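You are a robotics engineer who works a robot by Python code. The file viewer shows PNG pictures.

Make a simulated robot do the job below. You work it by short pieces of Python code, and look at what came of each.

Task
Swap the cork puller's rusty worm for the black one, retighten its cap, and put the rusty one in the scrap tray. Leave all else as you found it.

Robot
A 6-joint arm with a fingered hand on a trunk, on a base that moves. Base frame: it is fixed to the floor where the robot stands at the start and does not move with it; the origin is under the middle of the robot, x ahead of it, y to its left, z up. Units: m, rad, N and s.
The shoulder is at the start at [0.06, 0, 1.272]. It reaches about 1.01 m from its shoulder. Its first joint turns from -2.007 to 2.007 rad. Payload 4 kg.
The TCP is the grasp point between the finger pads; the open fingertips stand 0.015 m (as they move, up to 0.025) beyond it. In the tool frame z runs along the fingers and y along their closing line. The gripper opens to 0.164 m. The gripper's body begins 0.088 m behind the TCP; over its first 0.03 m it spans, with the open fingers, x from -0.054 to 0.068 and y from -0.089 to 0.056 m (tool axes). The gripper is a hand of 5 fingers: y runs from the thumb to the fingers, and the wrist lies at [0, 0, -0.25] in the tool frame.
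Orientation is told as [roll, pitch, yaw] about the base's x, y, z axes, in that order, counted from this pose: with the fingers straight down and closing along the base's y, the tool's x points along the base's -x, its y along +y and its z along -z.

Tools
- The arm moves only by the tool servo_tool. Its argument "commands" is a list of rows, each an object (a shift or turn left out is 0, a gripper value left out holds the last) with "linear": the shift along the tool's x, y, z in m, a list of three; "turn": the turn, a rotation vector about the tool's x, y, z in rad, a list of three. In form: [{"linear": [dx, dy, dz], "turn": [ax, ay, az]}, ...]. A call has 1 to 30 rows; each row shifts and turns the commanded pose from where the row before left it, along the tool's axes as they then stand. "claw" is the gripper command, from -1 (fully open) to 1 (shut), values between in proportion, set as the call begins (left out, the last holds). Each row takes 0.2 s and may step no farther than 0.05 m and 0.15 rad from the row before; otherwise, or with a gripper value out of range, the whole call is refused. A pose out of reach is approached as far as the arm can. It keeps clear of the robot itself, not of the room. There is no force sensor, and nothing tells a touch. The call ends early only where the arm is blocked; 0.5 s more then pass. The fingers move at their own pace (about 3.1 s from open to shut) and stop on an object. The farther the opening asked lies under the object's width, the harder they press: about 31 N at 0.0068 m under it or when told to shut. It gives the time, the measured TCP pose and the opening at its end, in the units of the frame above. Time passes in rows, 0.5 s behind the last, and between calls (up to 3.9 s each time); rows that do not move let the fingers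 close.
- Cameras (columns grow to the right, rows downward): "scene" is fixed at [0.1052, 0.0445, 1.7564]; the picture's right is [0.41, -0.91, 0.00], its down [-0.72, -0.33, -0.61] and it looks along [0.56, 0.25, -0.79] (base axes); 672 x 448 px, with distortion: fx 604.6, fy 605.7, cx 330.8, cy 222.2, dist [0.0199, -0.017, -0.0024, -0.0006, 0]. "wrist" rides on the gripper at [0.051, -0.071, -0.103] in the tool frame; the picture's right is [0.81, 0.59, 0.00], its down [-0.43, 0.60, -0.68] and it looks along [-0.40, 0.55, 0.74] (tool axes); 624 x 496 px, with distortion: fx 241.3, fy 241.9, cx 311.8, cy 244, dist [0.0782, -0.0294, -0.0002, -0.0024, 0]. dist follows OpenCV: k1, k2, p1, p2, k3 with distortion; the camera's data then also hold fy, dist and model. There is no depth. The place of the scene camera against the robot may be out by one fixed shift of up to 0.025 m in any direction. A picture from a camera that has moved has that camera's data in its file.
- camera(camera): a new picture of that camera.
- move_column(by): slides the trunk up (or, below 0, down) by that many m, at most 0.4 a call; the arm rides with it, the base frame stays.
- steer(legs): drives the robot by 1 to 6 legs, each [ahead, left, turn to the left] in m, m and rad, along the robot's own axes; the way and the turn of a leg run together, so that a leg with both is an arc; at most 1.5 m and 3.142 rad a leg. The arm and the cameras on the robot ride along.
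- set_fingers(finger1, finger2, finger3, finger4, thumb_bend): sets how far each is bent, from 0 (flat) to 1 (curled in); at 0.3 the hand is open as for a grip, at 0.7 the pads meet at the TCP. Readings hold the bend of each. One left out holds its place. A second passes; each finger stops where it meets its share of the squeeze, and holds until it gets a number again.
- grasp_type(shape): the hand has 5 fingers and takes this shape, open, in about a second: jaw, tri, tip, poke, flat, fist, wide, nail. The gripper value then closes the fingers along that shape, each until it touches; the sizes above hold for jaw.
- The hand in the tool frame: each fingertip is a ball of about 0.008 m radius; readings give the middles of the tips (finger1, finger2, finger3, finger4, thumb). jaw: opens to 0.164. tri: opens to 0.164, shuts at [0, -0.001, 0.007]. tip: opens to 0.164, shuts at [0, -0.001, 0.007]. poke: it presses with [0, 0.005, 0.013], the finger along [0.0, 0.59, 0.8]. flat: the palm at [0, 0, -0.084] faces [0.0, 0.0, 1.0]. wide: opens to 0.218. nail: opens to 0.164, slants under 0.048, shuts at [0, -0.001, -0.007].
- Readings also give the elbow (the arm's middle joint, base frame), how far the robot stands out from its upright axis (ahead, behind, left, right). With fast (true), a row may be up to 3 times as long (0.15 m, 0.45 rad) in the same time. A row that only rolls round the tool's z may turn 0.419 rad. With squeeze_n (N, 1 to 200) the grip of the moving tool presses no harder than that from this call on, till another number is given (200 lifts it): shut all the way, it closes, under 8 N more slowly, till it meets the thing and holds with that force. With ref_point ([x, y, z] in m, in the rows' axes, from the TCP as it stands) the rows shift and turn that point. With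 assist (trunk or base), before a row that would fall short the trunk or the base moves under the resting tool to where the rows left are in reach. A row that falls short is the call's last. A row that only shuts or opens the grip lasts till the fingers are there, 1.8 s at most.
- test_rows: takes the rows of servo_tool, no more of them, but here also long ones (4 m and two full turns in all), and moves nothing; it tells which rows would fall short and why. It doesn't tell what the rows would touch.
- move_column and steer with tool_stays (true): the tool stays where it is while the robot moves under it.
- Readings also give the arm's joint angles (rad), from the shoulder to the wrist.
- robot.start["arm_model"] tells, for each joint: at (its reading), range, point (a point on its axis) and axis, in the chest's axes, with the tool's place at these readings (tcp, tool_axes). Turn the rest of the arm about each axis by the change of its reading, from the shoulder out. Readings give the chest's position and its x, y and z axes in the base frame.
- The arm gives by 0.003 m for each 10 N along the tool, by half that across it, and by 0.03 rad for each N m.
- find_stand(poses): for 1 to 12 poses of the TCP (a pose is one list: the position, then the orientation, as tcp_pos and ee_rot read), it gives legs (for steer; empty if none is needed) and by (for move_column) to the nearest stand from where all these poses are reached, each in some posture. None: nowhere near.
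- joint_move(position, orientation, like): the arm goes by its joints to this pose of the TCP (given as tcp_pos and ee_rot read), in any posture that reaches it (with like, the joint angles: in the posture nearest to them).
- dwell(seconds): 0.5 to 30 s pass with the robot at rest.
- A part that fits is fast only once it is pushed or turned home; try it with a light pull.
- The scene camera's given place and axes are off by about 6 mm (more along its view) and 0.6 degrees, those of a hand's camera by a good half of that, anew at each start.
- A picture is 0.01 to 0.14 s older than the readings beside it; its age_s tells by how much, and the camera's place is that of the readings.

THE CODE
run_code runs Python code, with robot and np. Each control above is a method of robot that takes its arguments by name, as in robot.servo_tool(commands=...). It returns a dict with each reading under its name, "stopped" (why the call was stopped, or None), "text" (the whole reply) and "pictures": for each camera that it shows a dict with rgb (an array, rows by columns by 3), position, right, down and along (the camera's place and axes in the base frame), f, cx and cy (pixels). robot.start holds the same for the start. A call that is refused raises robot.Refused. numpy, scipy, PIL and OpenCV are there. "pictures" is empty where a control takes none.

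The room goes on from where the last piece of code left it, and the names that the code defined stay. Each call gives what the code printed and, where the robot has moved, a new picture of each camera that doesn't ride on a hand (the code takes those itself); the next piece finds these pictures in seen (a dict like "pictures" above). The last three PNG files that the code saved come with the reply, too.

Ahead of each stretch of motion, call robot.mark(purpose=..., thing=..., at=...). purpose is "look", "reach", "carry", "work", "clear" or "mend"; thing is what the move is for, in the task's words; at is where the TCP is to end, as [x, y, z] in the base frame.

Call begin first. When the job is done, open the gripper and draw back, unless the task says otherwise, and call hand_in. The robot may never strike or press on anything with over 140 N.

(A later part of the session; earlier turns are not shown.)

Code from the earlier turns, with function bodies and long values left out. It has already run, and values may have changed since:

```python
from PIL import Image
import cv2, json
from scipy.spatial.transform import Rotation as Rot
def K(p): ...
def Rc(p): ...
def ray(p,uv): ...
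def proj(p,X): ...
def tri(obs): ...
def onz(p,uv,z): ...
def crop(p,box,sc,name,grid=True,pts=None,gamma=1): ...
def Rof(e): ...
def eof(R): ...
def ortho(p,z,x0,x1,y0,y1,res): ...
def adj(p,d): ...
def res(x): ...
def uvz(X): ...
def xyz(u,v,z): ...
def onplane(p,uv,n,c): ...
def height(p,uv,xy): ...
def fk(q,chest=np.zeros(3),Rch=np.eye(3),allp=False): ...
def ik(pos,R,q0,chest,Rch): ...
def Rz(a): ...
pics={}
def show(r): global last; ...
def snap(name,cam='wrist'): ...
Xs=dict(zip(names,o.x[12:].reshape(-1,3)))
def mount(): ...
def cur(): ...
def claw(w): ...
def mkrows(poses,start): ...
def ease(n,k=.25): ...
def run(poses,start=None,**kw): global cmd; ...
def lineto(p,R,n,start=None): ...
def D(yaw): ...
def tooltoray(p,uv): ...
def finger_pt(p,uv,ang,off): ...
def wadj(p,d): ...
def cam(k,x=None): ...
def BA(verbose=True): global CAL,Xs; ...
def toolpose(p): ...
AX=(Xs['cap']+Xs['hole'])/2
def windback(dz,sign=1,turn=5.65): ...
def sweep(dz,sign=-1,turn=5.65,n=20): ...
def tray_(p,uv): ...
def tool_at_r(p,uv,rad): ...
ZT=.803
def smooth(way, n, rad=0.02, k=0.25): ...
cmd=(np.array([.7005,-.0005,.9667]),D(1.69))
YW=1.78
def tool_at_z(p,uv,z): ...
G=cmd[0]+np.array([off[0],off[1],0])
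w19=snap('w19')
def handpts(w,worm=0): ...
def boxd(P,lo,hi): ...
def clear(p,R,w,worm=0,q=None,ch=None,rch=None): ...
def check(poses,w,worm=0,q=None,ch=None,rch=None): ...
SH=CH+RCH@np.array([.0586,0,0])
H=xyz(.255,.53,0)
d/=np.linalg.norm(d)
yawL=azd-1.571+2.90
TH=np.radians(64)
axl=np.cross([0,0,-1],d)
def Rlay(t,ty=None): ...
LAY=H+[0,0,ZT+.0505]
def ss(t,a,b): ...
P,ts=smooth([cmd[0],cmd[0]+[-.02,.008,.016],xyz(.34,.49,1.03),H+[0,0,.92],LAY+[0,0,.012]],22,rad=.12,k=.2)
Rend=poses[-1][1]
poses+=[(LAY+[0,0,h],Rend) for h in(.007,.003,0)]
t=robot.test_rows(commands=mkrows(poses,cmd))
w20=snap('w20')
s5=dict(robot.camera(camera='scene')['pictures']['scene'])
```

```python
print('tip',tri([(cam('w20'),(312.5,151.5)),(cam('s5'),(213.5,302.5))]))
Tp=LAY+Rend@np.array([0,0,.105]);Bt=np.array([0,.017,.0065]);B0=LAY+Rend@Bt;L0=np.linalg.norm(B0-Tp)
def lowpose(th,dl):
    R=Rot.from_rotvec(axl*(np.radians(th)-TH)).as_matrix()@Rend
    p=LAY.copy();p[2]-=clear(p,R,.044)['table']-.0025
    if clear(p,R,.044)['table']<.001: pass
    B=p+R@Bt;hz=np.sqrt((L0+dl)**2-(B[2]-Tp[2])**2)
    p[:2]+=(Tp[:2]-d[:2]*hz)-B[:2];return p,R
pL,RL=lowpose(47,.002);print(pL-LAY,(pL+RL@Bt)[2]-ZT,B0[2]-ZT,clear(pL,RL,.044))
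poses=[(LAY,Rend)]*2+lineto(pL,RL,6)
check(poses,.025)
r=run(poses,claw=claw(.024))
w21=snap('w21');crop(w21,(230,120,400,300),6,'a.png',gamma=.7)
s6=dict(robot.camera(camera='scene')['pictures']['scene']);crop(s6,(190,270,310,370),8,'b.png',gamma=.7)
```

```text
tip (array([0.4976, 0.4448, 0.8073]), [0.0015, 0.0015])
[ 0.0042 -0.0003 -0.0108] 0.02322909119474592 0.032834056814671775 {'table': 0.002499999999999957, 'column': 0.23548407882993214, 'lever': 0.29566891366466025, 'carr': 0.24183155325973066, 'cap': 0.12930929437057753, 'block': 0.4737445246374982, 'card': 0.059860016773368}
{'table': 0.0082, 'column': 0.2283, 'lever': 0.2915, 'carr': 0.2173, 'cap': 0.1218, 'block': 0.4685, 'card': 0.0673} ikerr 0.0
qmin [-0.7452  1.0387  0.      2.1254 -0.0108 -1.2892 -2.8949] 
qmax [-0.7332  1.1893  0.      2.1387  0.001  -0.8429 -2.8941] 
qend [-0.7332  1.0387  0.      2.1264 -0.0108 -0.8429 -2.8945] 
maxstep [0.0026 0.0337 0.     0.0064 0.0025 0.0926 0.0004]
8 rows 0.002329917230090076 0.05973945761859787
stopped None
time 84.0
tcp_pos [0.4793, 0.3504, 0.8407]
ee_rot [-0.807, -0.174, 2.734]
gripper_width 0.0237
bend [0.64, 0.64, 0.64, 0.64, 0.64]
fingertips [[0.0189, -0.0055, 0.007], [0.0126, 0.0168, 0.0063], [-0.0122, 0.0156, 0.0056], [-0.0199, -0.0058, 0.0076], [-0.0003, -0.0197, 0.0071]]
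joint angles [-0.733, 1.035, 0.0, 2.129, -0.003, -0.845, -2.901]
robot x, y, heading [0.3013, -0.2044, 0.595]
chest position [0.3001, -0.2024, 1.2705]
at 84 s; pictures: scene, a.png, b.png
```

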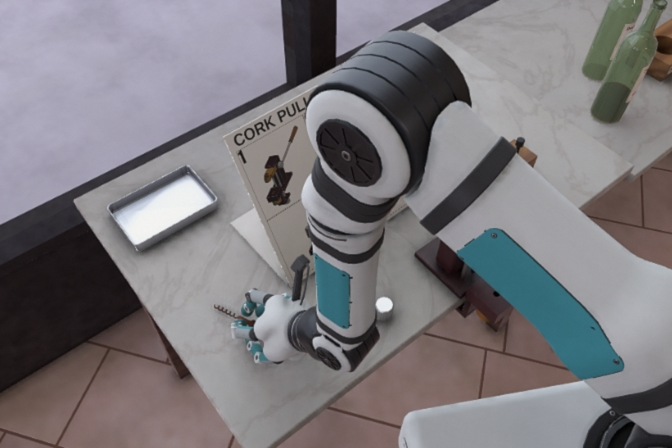

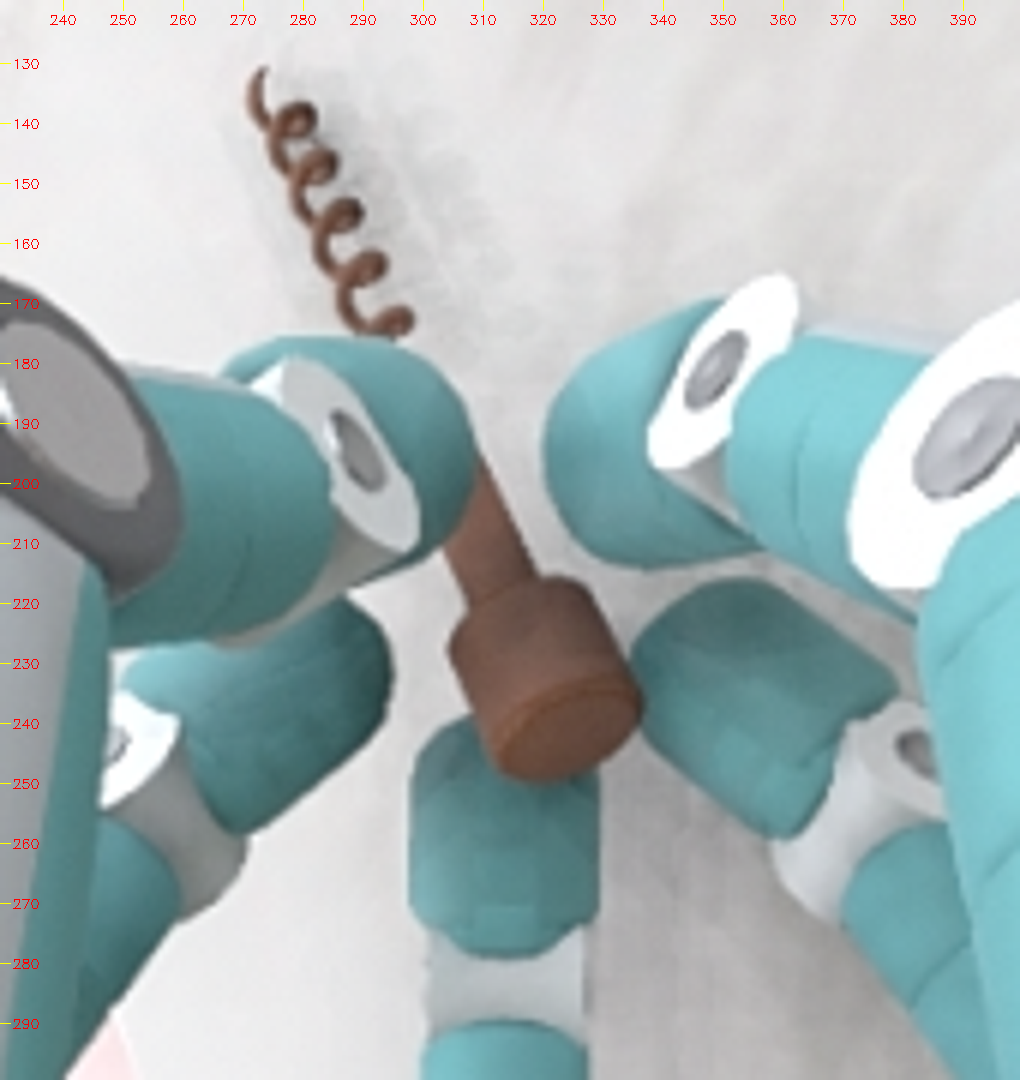

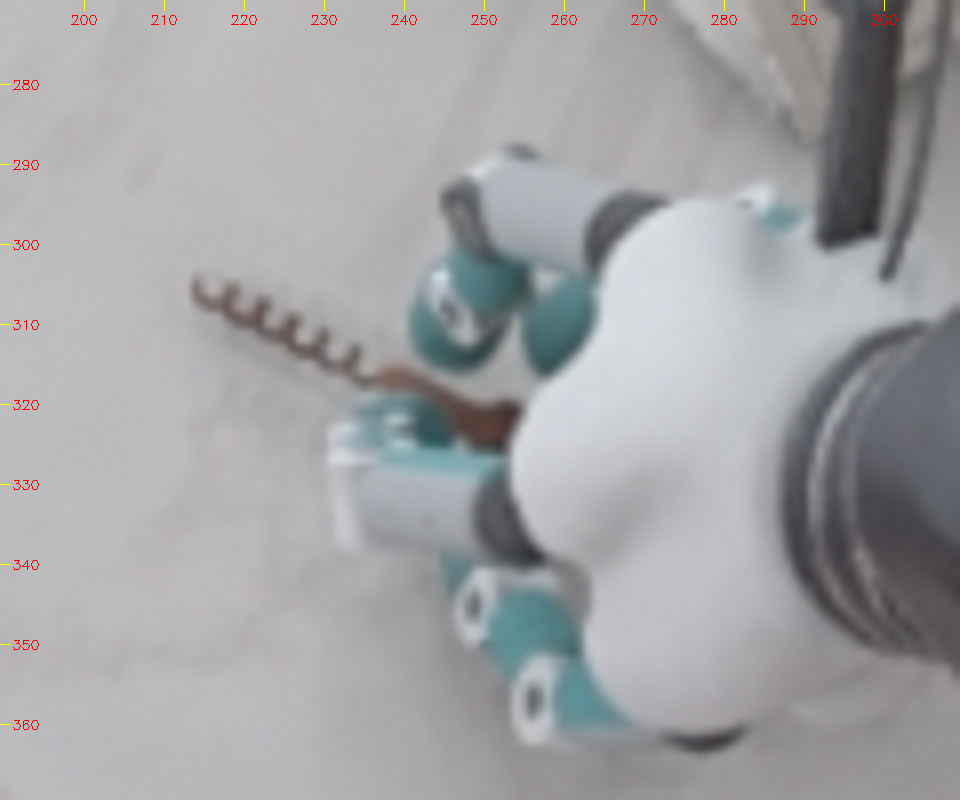

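```python
r=run([(pL+[0,0,.0005],RL)]*4,claw=claw(.046))
w22=snap('w22');crop(w22,(230,120,400,300),6,'a.png',gamma=.7)
```

```text
stopped None
time 85.3
tcp_pos [0.4796, 0.3515, 0.8408]
ee_rot [-0.807, -0.174, 2.732]
gripper_width 0.0455
bend [0.59, 0.59, 0.59, 0.59, 0.59]
fingertips [[0.0291, -0.0098, 0.0078], [0.0177, 0.0242, 0.0062], [-0.018, 0.0247, 0.0057], [-0.0283, -0.0107, 0.0063], [-0.0002, -0.0304, 0.0075]]
joint angles [-0.731, 1.037, 0.0, 2.128, -0.005, -0.845, -2.901]
robot x, y, heading [0.3013, -0.2044, 0.595]
chest position [0.3001, -0.2024, 1.2705]
at 85 s; pictures: scene, a.png
```

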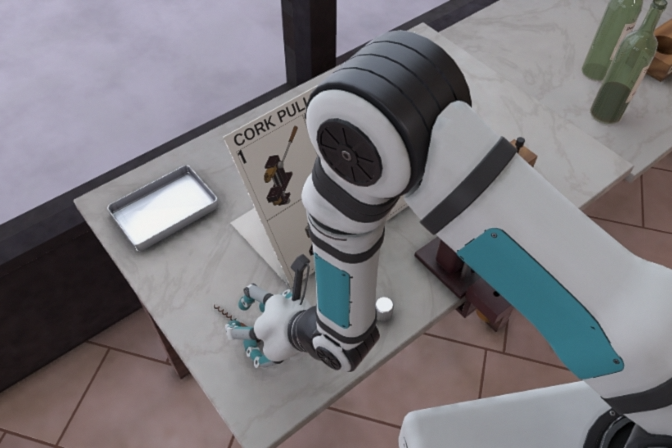

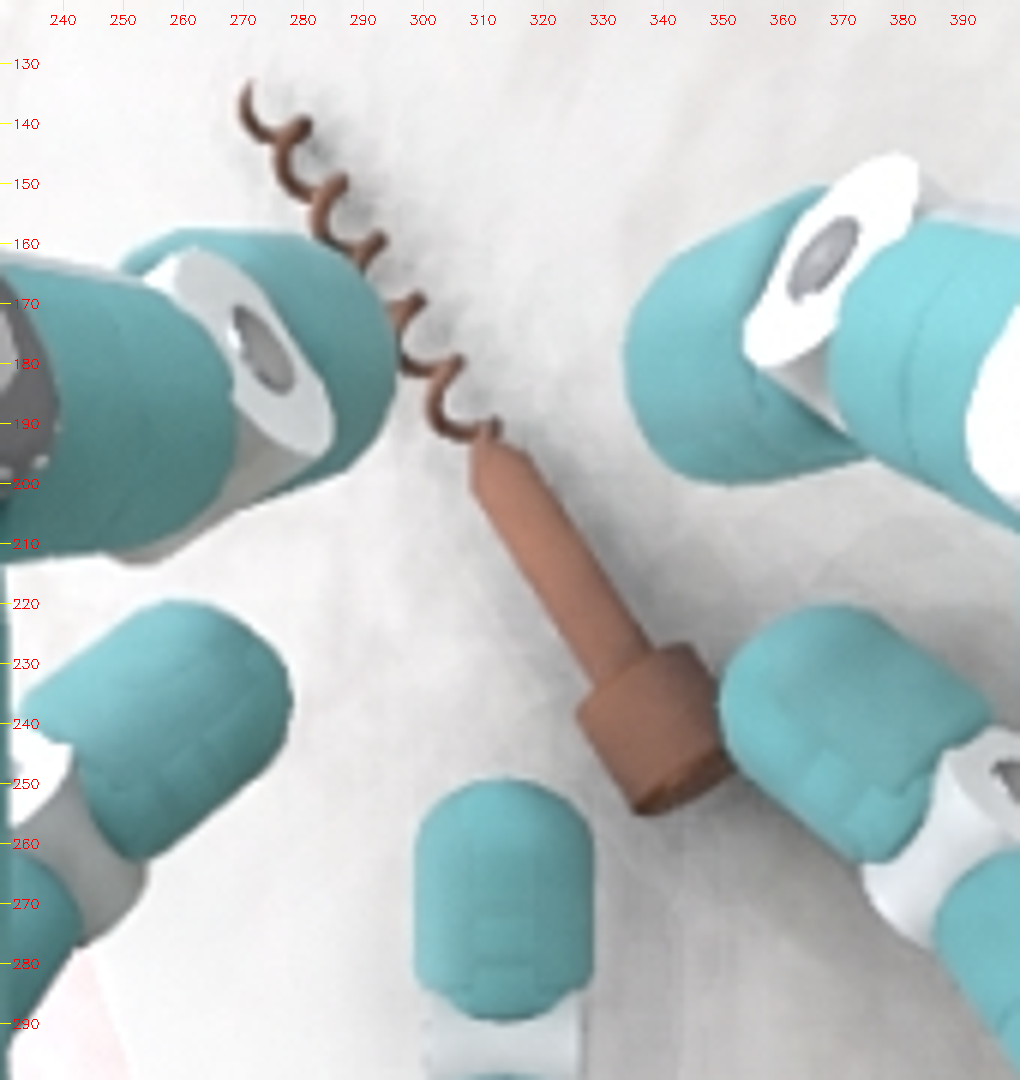

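```python
BH=Xs['bhole'];print(BH,height(cam('s0'),(520.4,139.7),BH),onz(cam('s0'),(520.4,139.7),.9115))
hovB=np.array([BH[0],BH[1],.945]);YB=1.64
p0,Ra=cmd
P,ts=smooth([p0,p0+[0,0,.05]-d*.01,xyz(.36,.47,1.03),xyz(.80,.47,1.04),hovB+[0,0,.04],hovB],29,rad=.08,k=.2)
poses=[]
for p,t in zip(P,ts):
    az=np.arctan2(*(p-SH)[1::-1]);dd=np.array([np.cos(az),np.sin(az),0])
    poses.append((p,Rot.from_rotvec(np.cross([0,0,-1],dd)*np.radians(47)*(1-ss(t,.01,.4))).as_matrix()@D(az-1.571+2.895)))
check(poses,.046);print(eof(poses[-1][1]))
```

```text
[0.9965 0.0492 0.873 ] (np.float64(0.9110921038374691), np.float64(0.0005227037022678228)) [0.9961 0.0486 0.9115]
{'table': 0.0096, 'column': 0.066, 'lever': 0.0544, 'carr': 0.0938, 'cap': 0.1295, 'block': 0.053, 'card': 0.063} ikerr 0.0
qmin [-0.7372  0.4019  0.      1.0947 -0.0008 -0.8378 -2.8948] 
qmax [ 0.266   1.0984  0.      2.3067  0.0009  0.9792 -2.8936] 
qend [ 0.266   1.0984  0.      1.0947 -0.0008  0.9494 -2.8938] 
maxstep [0.067  0.1169 0.     0.1151 0.0007 0.2384 0.0007]
29 rows 0.03109602365586308 0.13242181210253967
[0.     0.     1.6526]
at 85 s; pictures: none, as the robot has not moved
```

```python
robot.mark(purpose='reach',thing="black worm",at=[float(BH[0]),float(BH[1]),.911])
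r=run(poses,claw=claw(.044));YB=eof(poses[-1][1])[2]
w23=snap('w23');print(toolpose(w23)[0]);crop(w23,(250,110,380,270),8,'a.png',gamma=.6,pts=proj(cam('w23'),np.array([[BH[0],BH[1],z] for z in (.873,.897,.911)])))
s7=dict(robot.camera(camera='scene')['pictures']['scene']);pics['s7']=s7;crop(s7,(190,270,310,370),8,'b.png',gamma=.7)
```

```text
stopped None
time 91.8
tcp_pos [0.9978, 0.0484, 0.9465]
ee_rot [-0.007, -0.002, 1.65]
gripper_width 0.0438
bend [0.59, 0.6, 0.59, 0.59, 0.59]
fingertips [[0.0276, -0.0107, 0.0074], [0.0172, 0.0243, 0.0053], [-0.0184, 0.0241, 0.006], [-0.0275, -0.0095, 0.0065], [0.0003, -0.031, 0.0071]]
joint angles [0.267, 1.08, 0.0, 1.117, 0.0, 0.935, -2.894]
robot x, y, heading [0.3013, -0.2044, 0.595]
chest position [0.3018, -0.2037, 1.2731]
[0.9963 0.0481 0.947 ]
at 92 s; pictures: scene, a.png, b.png
```

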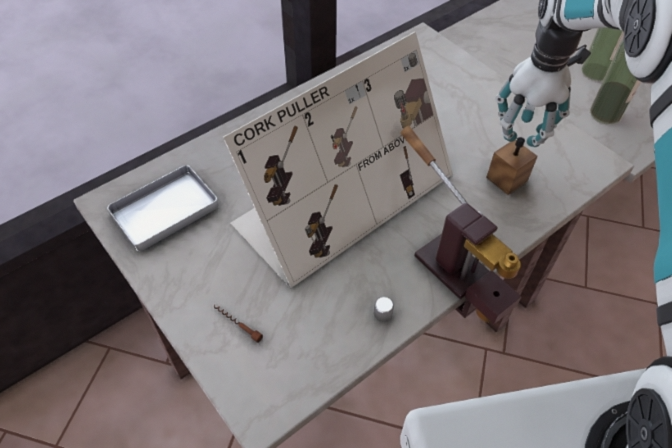

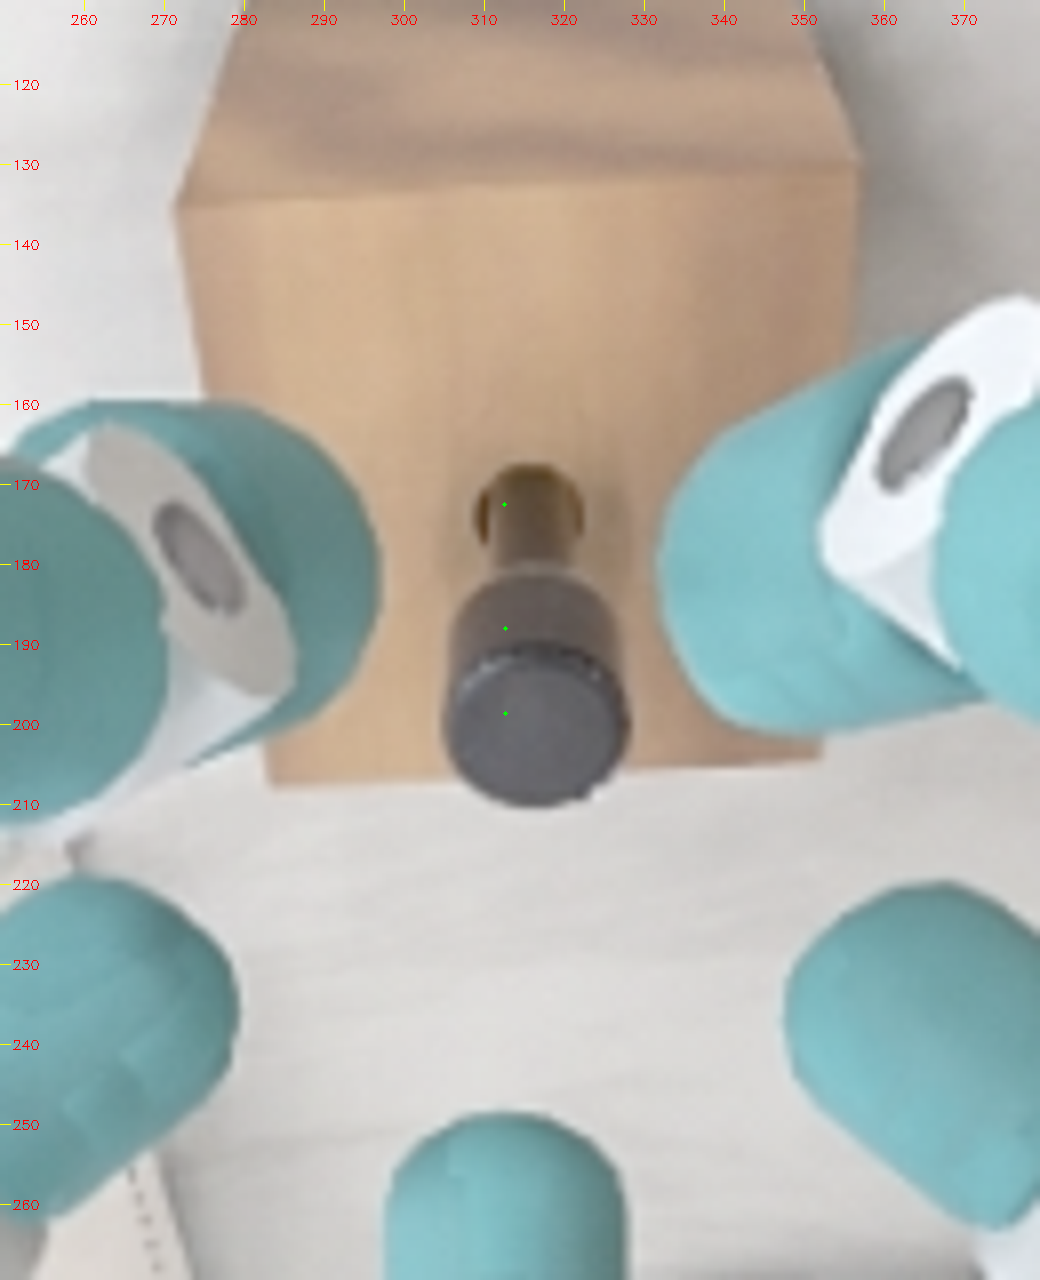

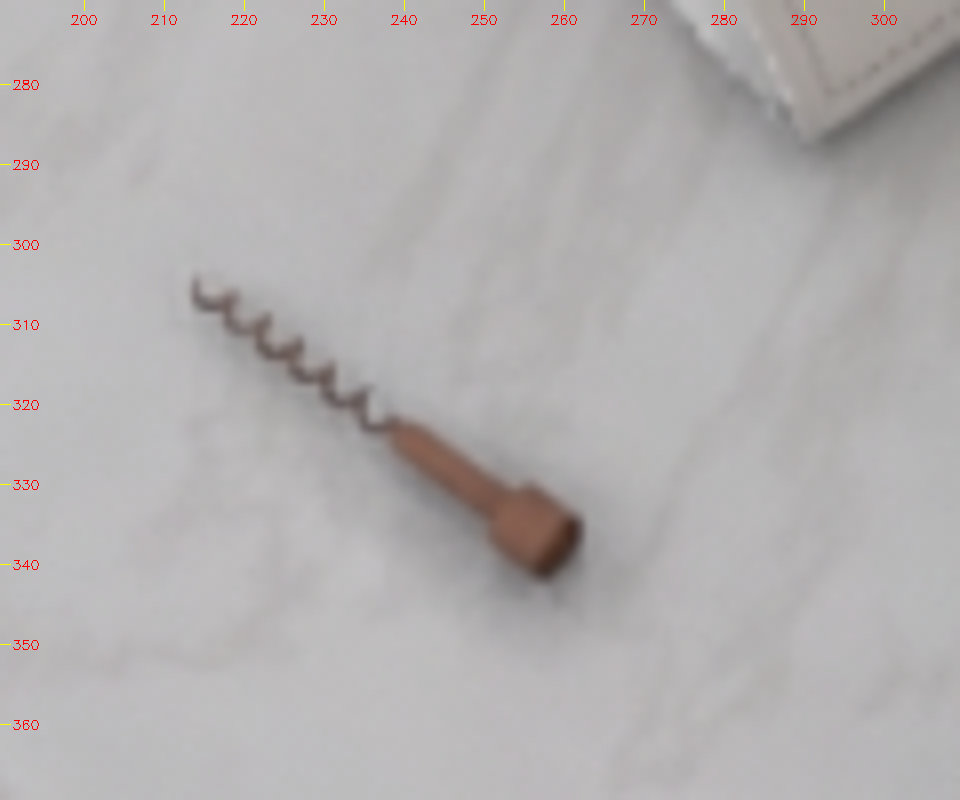

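```python
Xh,e=tri([(cam('w23'),(316.6,200.9)),(cam('s0'),(520.4,139.7))]);print(Xh,e)
t23,R23=toolpose(w23);print('tri in tool',R23.T@(Xh-t23))
for z in(.034,.036,.038):print(z,tool_at_z(w23,(316.6,200.9),z),np.linalg.norm(tool_at_z(w23,(305,199.5),z+.001)-tool_at_z(w23,(328.3,199.5),z+.001)),tool_at_z(w23,(315.5,174),z+.038))
print('rusty in grip',tool_at_z(w19,(315.2,232.3),.001),tool_at_r(w19,(315.2,232.3),0))
```

```text
[0.9946 0.048  0.9126] [0.0007, 0.0007]
tri in tool [0.0001 0.0018 0.0344]
0.034 [0.0009 0.0017 0.034 ] 0.015460829173613551 [0.0008 0.0015 0.072 ]
0.036 [0.0002 0.0028 0.036 ] 0.015683933321752698 [0.0002 0.0023 0.074 ]
0.038 [-0.0005  0.0038  0.038 ] 0.015907037469891843 [-0.0003  0.0031  0.076 ]
rusty in grip [0.     0.0006 0.001 ] [0.0003 0.0002 0.0004]
at 92 s; pictures: none, as the robot has not moved
```

```python
GB=cmd[0]+cmd[1]@np.array([.0004,.0023,.0352])
cmd=(cmd[0],Rot.from_rotvec([-.004,-.001,0]).as_matrix()@cmd[1])
r=run(lineto(GB,D(YB),6),claw=claw(.03))
w24=snap('w24');crop(w24,(250,120,380,280),7,'b.png',gamma=.6)
r=robot.servo_tool(commands=[{'linear':[0,0,0]}],claw=1,squeeze_n=15);show(r)
w25=snap('w25');print(toolpose(w25)[0]);crop(w25,(250,120,380,280),7,'a.png',gamma=.6)
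```

```text
stopped None
time 93.4
tcp_pos [0.9959, 0.0468, 0.9121]
ee_rot [-0.005, -0.001, 1.65]
gripper_width 0.0307
bend [0.63, 0.63, 0.63, 0.63, 0.62]
fingertips [[0.0211, -0.0077, 0.0066], [0.0129, 0.018, 0.006], [-0.0139, 0.0191, 0.0058], [-0.0212, -0.0065, 0.0068], [-0.0001, -0.0234, 0.0055]]
joint angles [0.267, 1.14, 0.0, 1.103, 0.0, 0.892, -2.894]
robot x, y, heading [0.3013, -0.2044, 0.595]
chest position [0.3019, -0.2037, 1.2731]
stopped None
time 94.7
tcp_pos [0.9959, 0.047, 0.9121]
ee_rot [-0.005, -0.001, 1.65]
gripper_width 0.0114
bend [0.67, 0.67, 0.68, 0.67, 0.67]
fingertips [[0.0124, -0.0053, 0.007], [0.0071, 0.0106, 0.0069], [-0.0077, 0.0115, 0.0058], [-0.0125, -0.0041, 0.0074], [0.0, -0.0142, 0.0057]]
joint angles [0.267, 1.14, 0.0, 1.103, 0.0, 0.892, -2.894]
robot x, y, heading [0.3013, -0.2044, 0.595]
chest position [0.3019, -0.2037, 1.273]
[0.9946 0.0482 0.911 ]
at 95 s; pictures: scene, b.png, a.png
```

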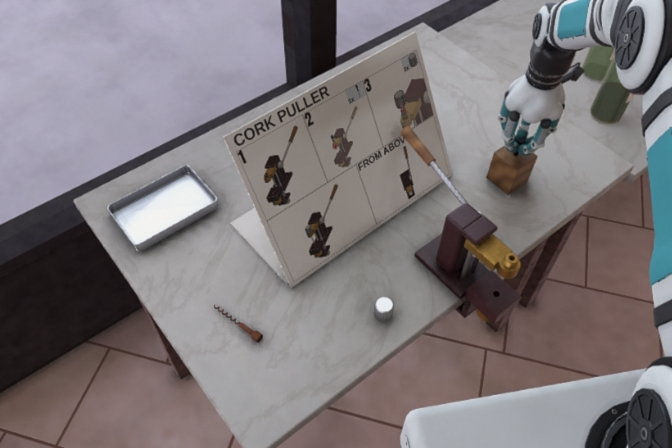

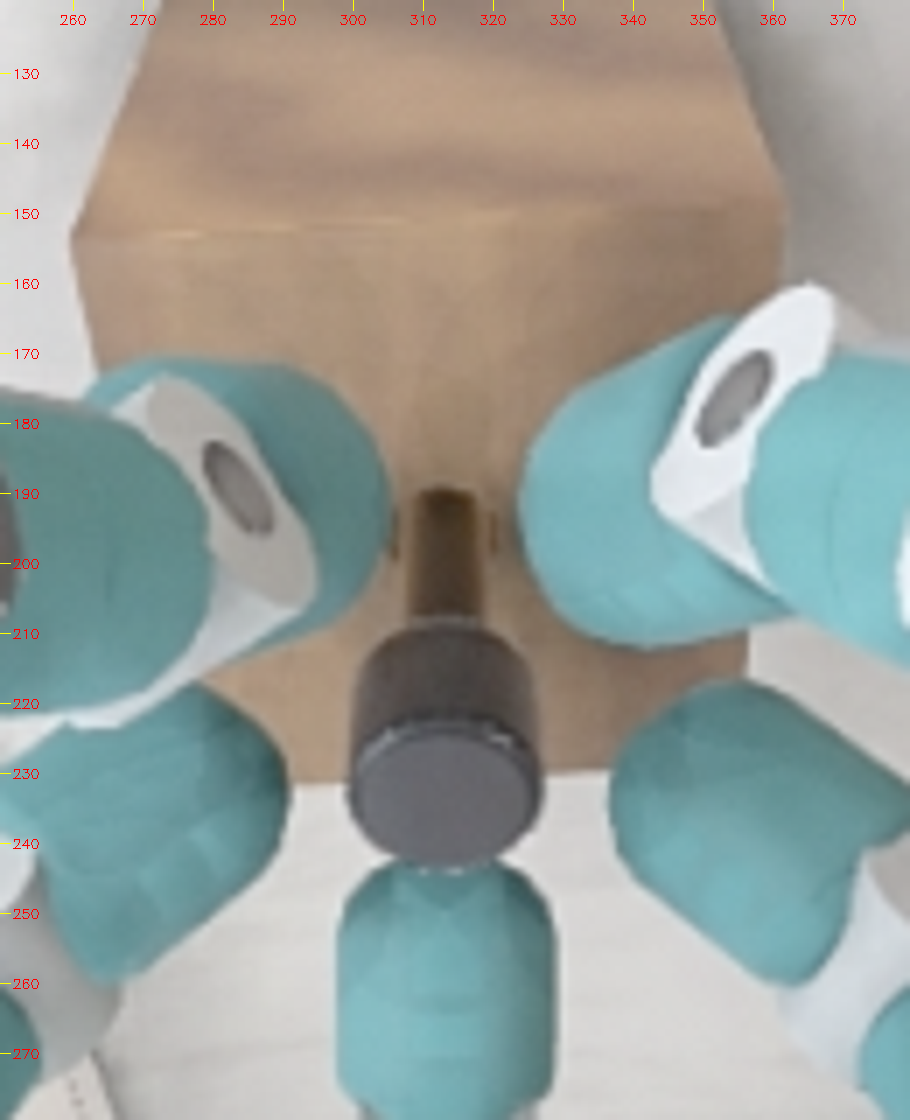

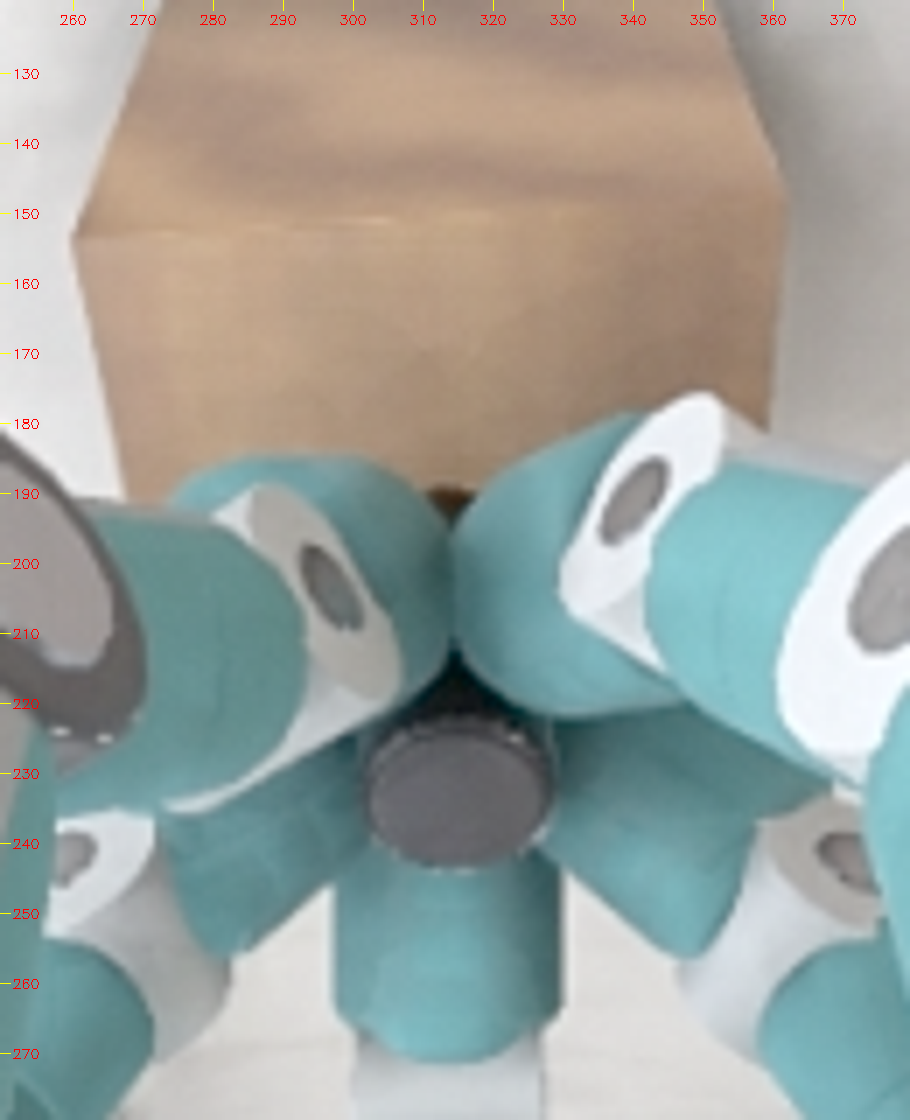

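```python
p0=cmd[0];INS=np.array([G[0],G[1],1.058])
poses=lineto(p0+[0,0,.075],D(YB),8)[:-1]
a=poses[-1][0]
P,ts=smooth([a,p0+[0,0,.175],INS+[0,0,.03],INS],19,rad=.06,k=.2)
poses+=[(p,D(YB+(YW-YB)*t)) for p,t in zip(P,ts)]
check(poses[8:],.011,.108)
robot.mark(purpose='carry',thing="black worm",at=[float(G[0]),float(G[1]),.9555])
r=run(poses)
w26=snap('w26');print(toolpose(w26)[0]);crop(w26,(280,120,350,250),10,'a.png',gamma=.8)
s8=dict(robot.camera(camera='scene')['pictures']['scene']);pics['s8']=s8;crop(s8,(490,190,560,290),12,'b.png',gamma=.8)
```

```text
{'table': 0.0882, 'column': 0.027, 'lever': 0.0314, 'carr': 0.0055, 'cap': 0.2042, 'block': 0.0162, 'card': 0.1251} ikerr 0.0
qmin [ 0.1376  0.1824  0.      1.133  -0.0009  0.644  -2.9231] 
qmax [ 0.2657  0.9967  0.      2.2745 -0.0008  1.0867 -2.8876] 
qend [ 0.1376  0.224   0.      2.2745 -0.0009  0.644  -2.8926] 
maxstep [0.0158 0.0778 0.     0.1145 0.     0.0441 0.008 ]
18 rows 0.09087812135349373 0.007829521738001236
stopped None
time 100.3
tcp_pos [0.7014, 0.0004, 1.0581]
ee_rot [0.001, 0.002, 1.777]
gripper_width 0.0114
bend [0.68, 0.68, 0.68, 0.68, 0.67]
fingertips [[0.0121, -0.0036, 0.006], [0.0071, 0.0106, 0.0069], [-0.008, 0.0105, 0.006], [-0.012, -0.0038, 0.0069], [0.0, -0.0124, 0.006]]
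joint angles [0.138, 0.218, 0.0, 2.276, 0.0, 0.648, -2.892]
robot x, y, heading [0.3013, -0.2044, 0.595]
chest position [0.3013, -0.2049, 1.2717]
[0.6994 0.0021 1.0588]
at 100 s; pictures: scene, a.png, b.png
```

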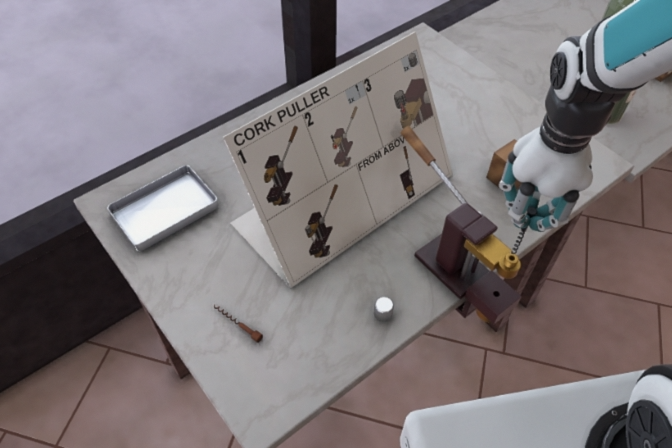

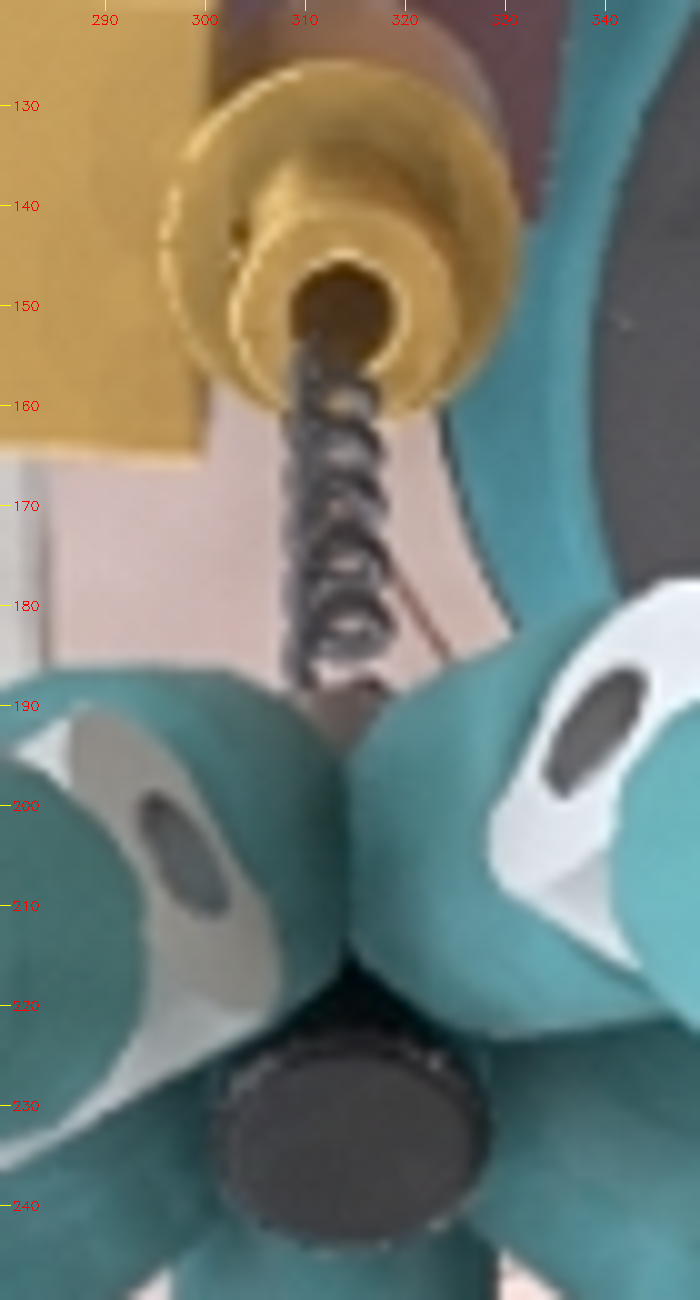

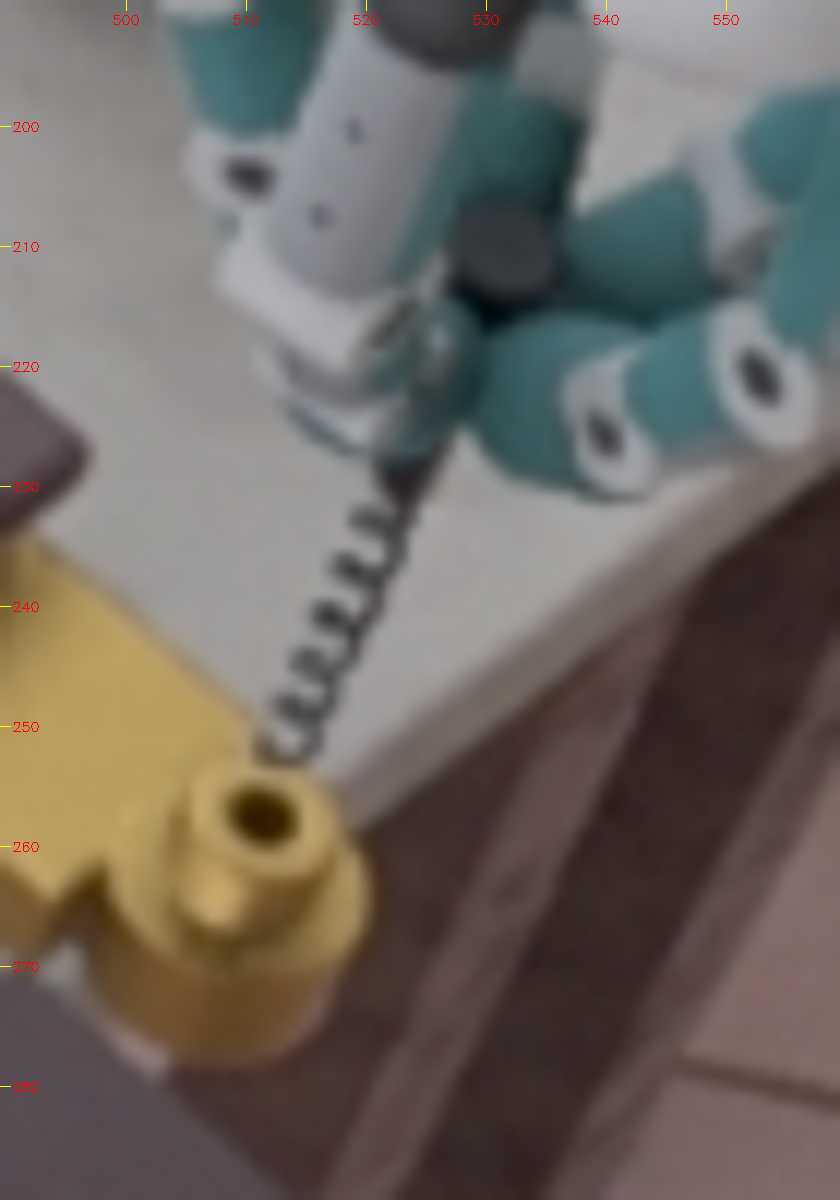

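```python
# geometry from the rusty worm lying on the table
W22=cam('w22')
hd=onz(W22,(343.3,250.3),ZT+.008);tp=onz(W22,(273.5,134),ZT+.004);se=onz(W22,(312.3,196.5),ZT+.0062);hb=onz(W22,(336,232),ZT+.0075)
print('L',np.linalg.norm(hd-tp),'shank end',np.linalg.norm(hd-se),'head',np.linalg.norm(hd-hb))
S7=cam('s7');print('L scene',np.linalg.norm(onz(S7,(259.8,338),ZT+.008)-onz(S7,(214.3,304.3),ZT+.004)))
def offs(p,rows,Xh,hp):
    P=cam(p);sh=np.array(hp)-proj(P,Xh)[0];zs=np.linspace(0,.08,81);line=proj(P,Xh+np.outer(zs,[0,0,1]))+sh
    g=pics[p]['rgb'].astype(float).mean(2);num=den=0;out=[]
    for v in rows:
        uc=np.interp(v,line[::-1,1],line[::-1,0]);us=np.arange(int(uc)-6,int(uc)+8);bg=np.median(np.r_[g[v,us[:2]],g[v,us[-2:]]]);w_=np.clip(bg-g[v,us]-6,0,None)
        out.append((w_@(us-uc))/w_.sum())
    return np.round(out,2),np.mean(out)
XH=np.array([AX[0],AX[1],.942])
print('rusty',offs('s4',range(232,250),XH,(511.35,257.6)))
print('black',offs('s8',range(234,252),XH,(511.35,257.6)))
ims=[]
for k in ['w17','w18','w19','w26']:
    c=pics[k]['rgb'][125:200,298:330];ims.append(cv2.resize((255*(c/255.)**.7).astype(np.uint8),None,fx=12,fy=12,interpolation=cv2.INTER_CUBIC))
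im=np.hstack(ims)
for v in range(130,200,5):cv2.putText(im,str(v),(0,int((v-125+.5)*12)+4),0,.4,(255,0,0));[cv2.line(im,(x,int((v-125+.5)*12)),(x+20,int((v-125+.5)*12)),(0,255,0)) for x in range(30,1536,384)]
Image.fromarray(im).save('a.png')
```

```text
L 0.10434877930661285 shank end 0.04421442295563342 head 0.013204764828497922
L scene 0.10722767380589444
rusty (array([0.72, 1.88, 0.46, 0.28, 0.64, 1.74, 0.29, 0.36, 0.84, 1.8 , 0.21,
       0.4 , 1.03, 2.24, 0.59, 0.7 , 1.11, 1.48]), np.float64(0.9313501115043792))
black (array([ 0.17,  1.28, -0.33, -0.33,  0.23,  1.28, -0.35, -0.34,  0.21,
        0.78, -0.4 , -0.37,  0.03,  0.1 , -0.67, -0.41,  0.08, -0.34]), np.float64(0.03408083381969697))
at 100 s; pictures: a.png
```

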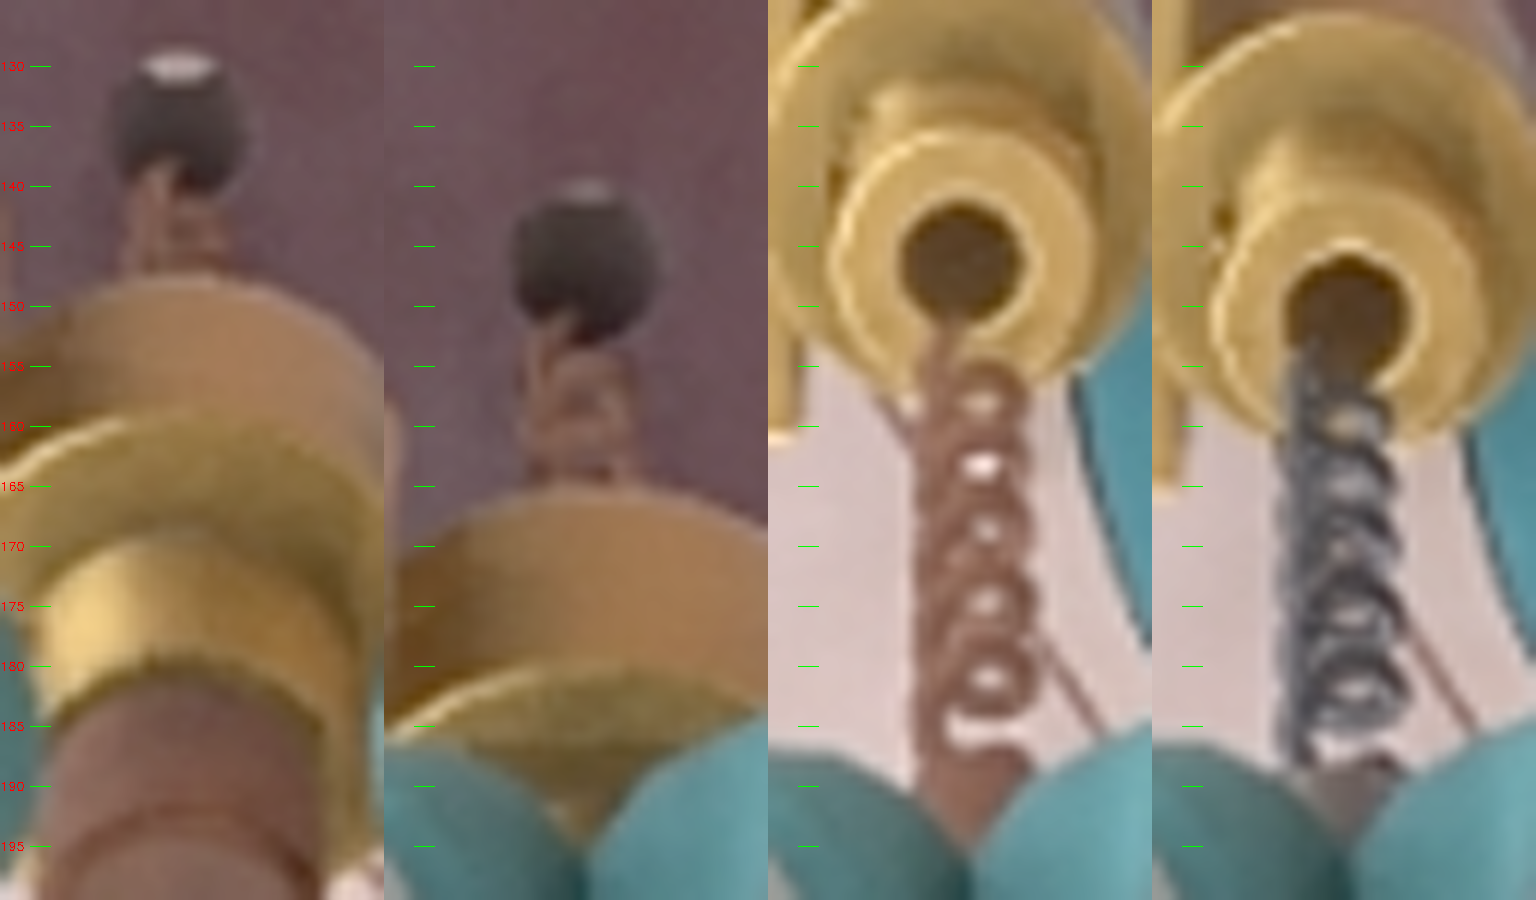

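```python
eR=np.array([.809,.588,0]);eC=np.array([.588,-.809,0])
INS2=INS+cmd[1]@(eR*.001+eC*.0004)
robot.mark(purpose='carry',thing="black worm",at=[float(INS2[0]),float(INS2[1]),.9555])
r=run([(INS2+[0,0,-h],D(YW)) for h in(.003,.006,.009,.009)])
w27=snap('w27');print(toolpose(w27)[0]);crop(w27,(290,130,340,200),16,'a.png',gamma=.7)
s9=dict(robot.camera(camera='scene')['pictures']['scene']);pics['s9']=s9;crop(s9,(495,225,535,280),18,'b.png',gamma=.7)
```

```text
stopped None
time 101.2
tcp_pos [0.7016, -0.0002, 1.0499]
ee_rot [0.001, 0.001, 1.777]
gripper_width 0.0114
bend [0.68, 0.68, 0.68, 0.68, 0.67]
fingertips [[0.0121, -0.0036, 0.006], [0.0071, 0.0106, 0.0069], [-0.008, 0.0105, 0.006], [-0.012, -0.0038, 0.0069], [0.0, -0.0124, 0.006]]
joint angles [0.141, 0.237, 0.0, 2.281, 0.0, 0.621, -2.896]
robot x, y, heading [0.3013, -0.2044, 0.595]
chest position [0.3013, -0.2049, 1.2717]
[ 0.7001 -0.0002  1.0497]
at 101 s; pictures: scene, a.png, b.png
```

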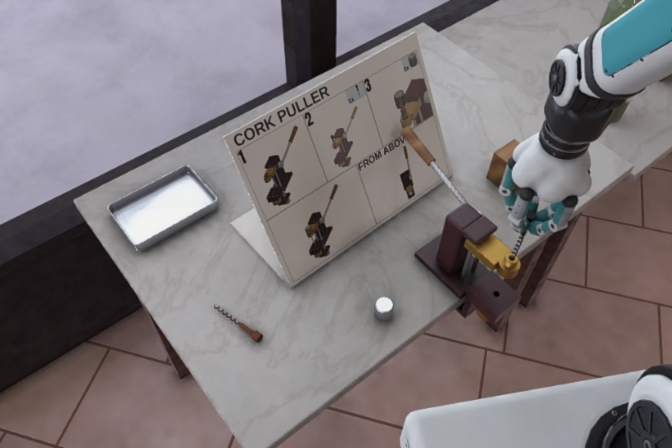

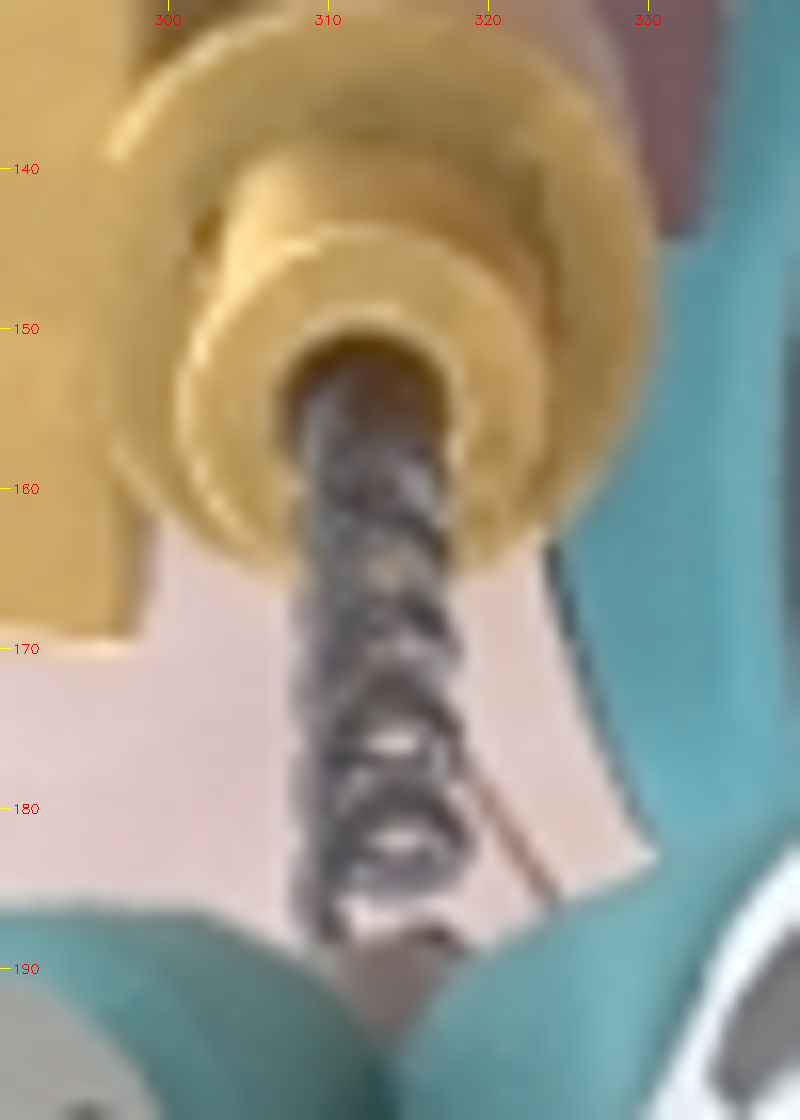

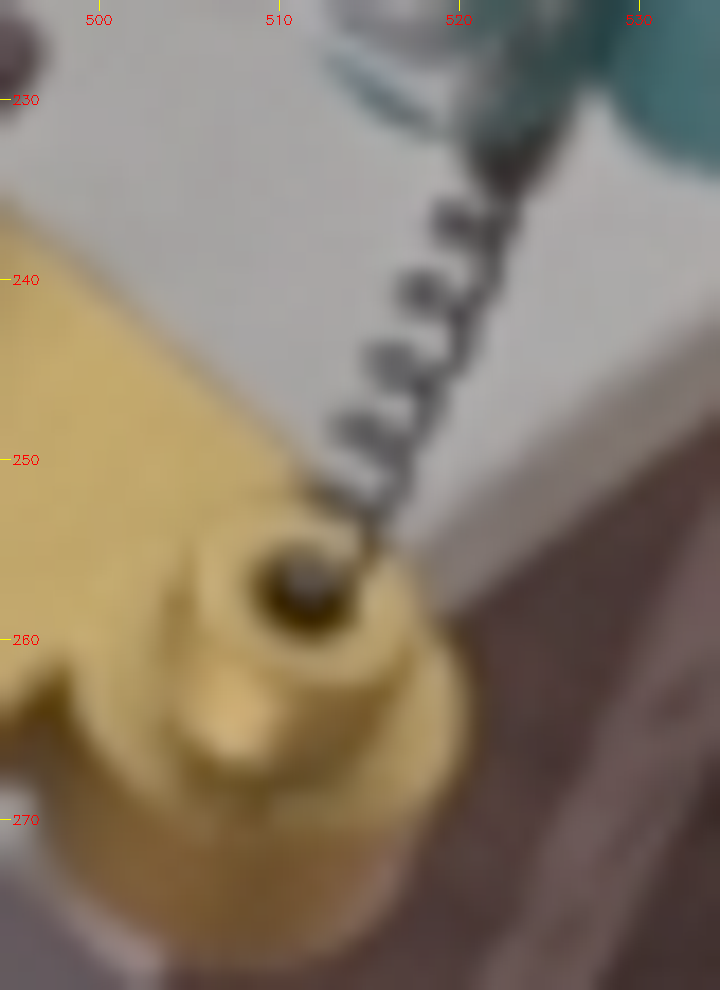

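```python
INS3=INS2+cmd[1]@(-eR*.0004)
r=run([(INS3+[0,0,-h],D(YW)) for h in(.010,.012,.014,.016,.018)])
w28=snap('w28');print(toolpose(w28)[0]);crop(w28,(285,130,345,255),10,'a.png',gamma=.7)
s10=dict(robot.camera(camera='scene')['pictures']['scene']);pics['s10']=s10;crop(s10,(495,205,545,280),14,'b.png',gamma=.7)
```

```text
stopped None
time 102.7
tcp_pos [0.7006, -0.0003, 1.0399]
ee_rot [0.001, 0.001, 1.777]
gripper_width 0.0114
bend [0.68, 0.68, 0.68, 0.68, 0.67]
fingertips [[0.0121, -0.0036, 0.006], [0.0071, 0.0106, 0.0069], [-0.008, 0.0105, 0.006], [-0.012, -0.0038, 0.0069], [0.0, -0.0124, 0.006]]
joint angles [0.141, 0.26, 0.0, 2.281, 0.0, 0.597, -2.894]
robot x, y, heading [0.3013, -0.2044, 0.595]
chest position [0.3011, -0.205, 1.2717]
[0.7    0.0001 1.0413]
at 103 s; pictures: scene, a.png, b.png
```

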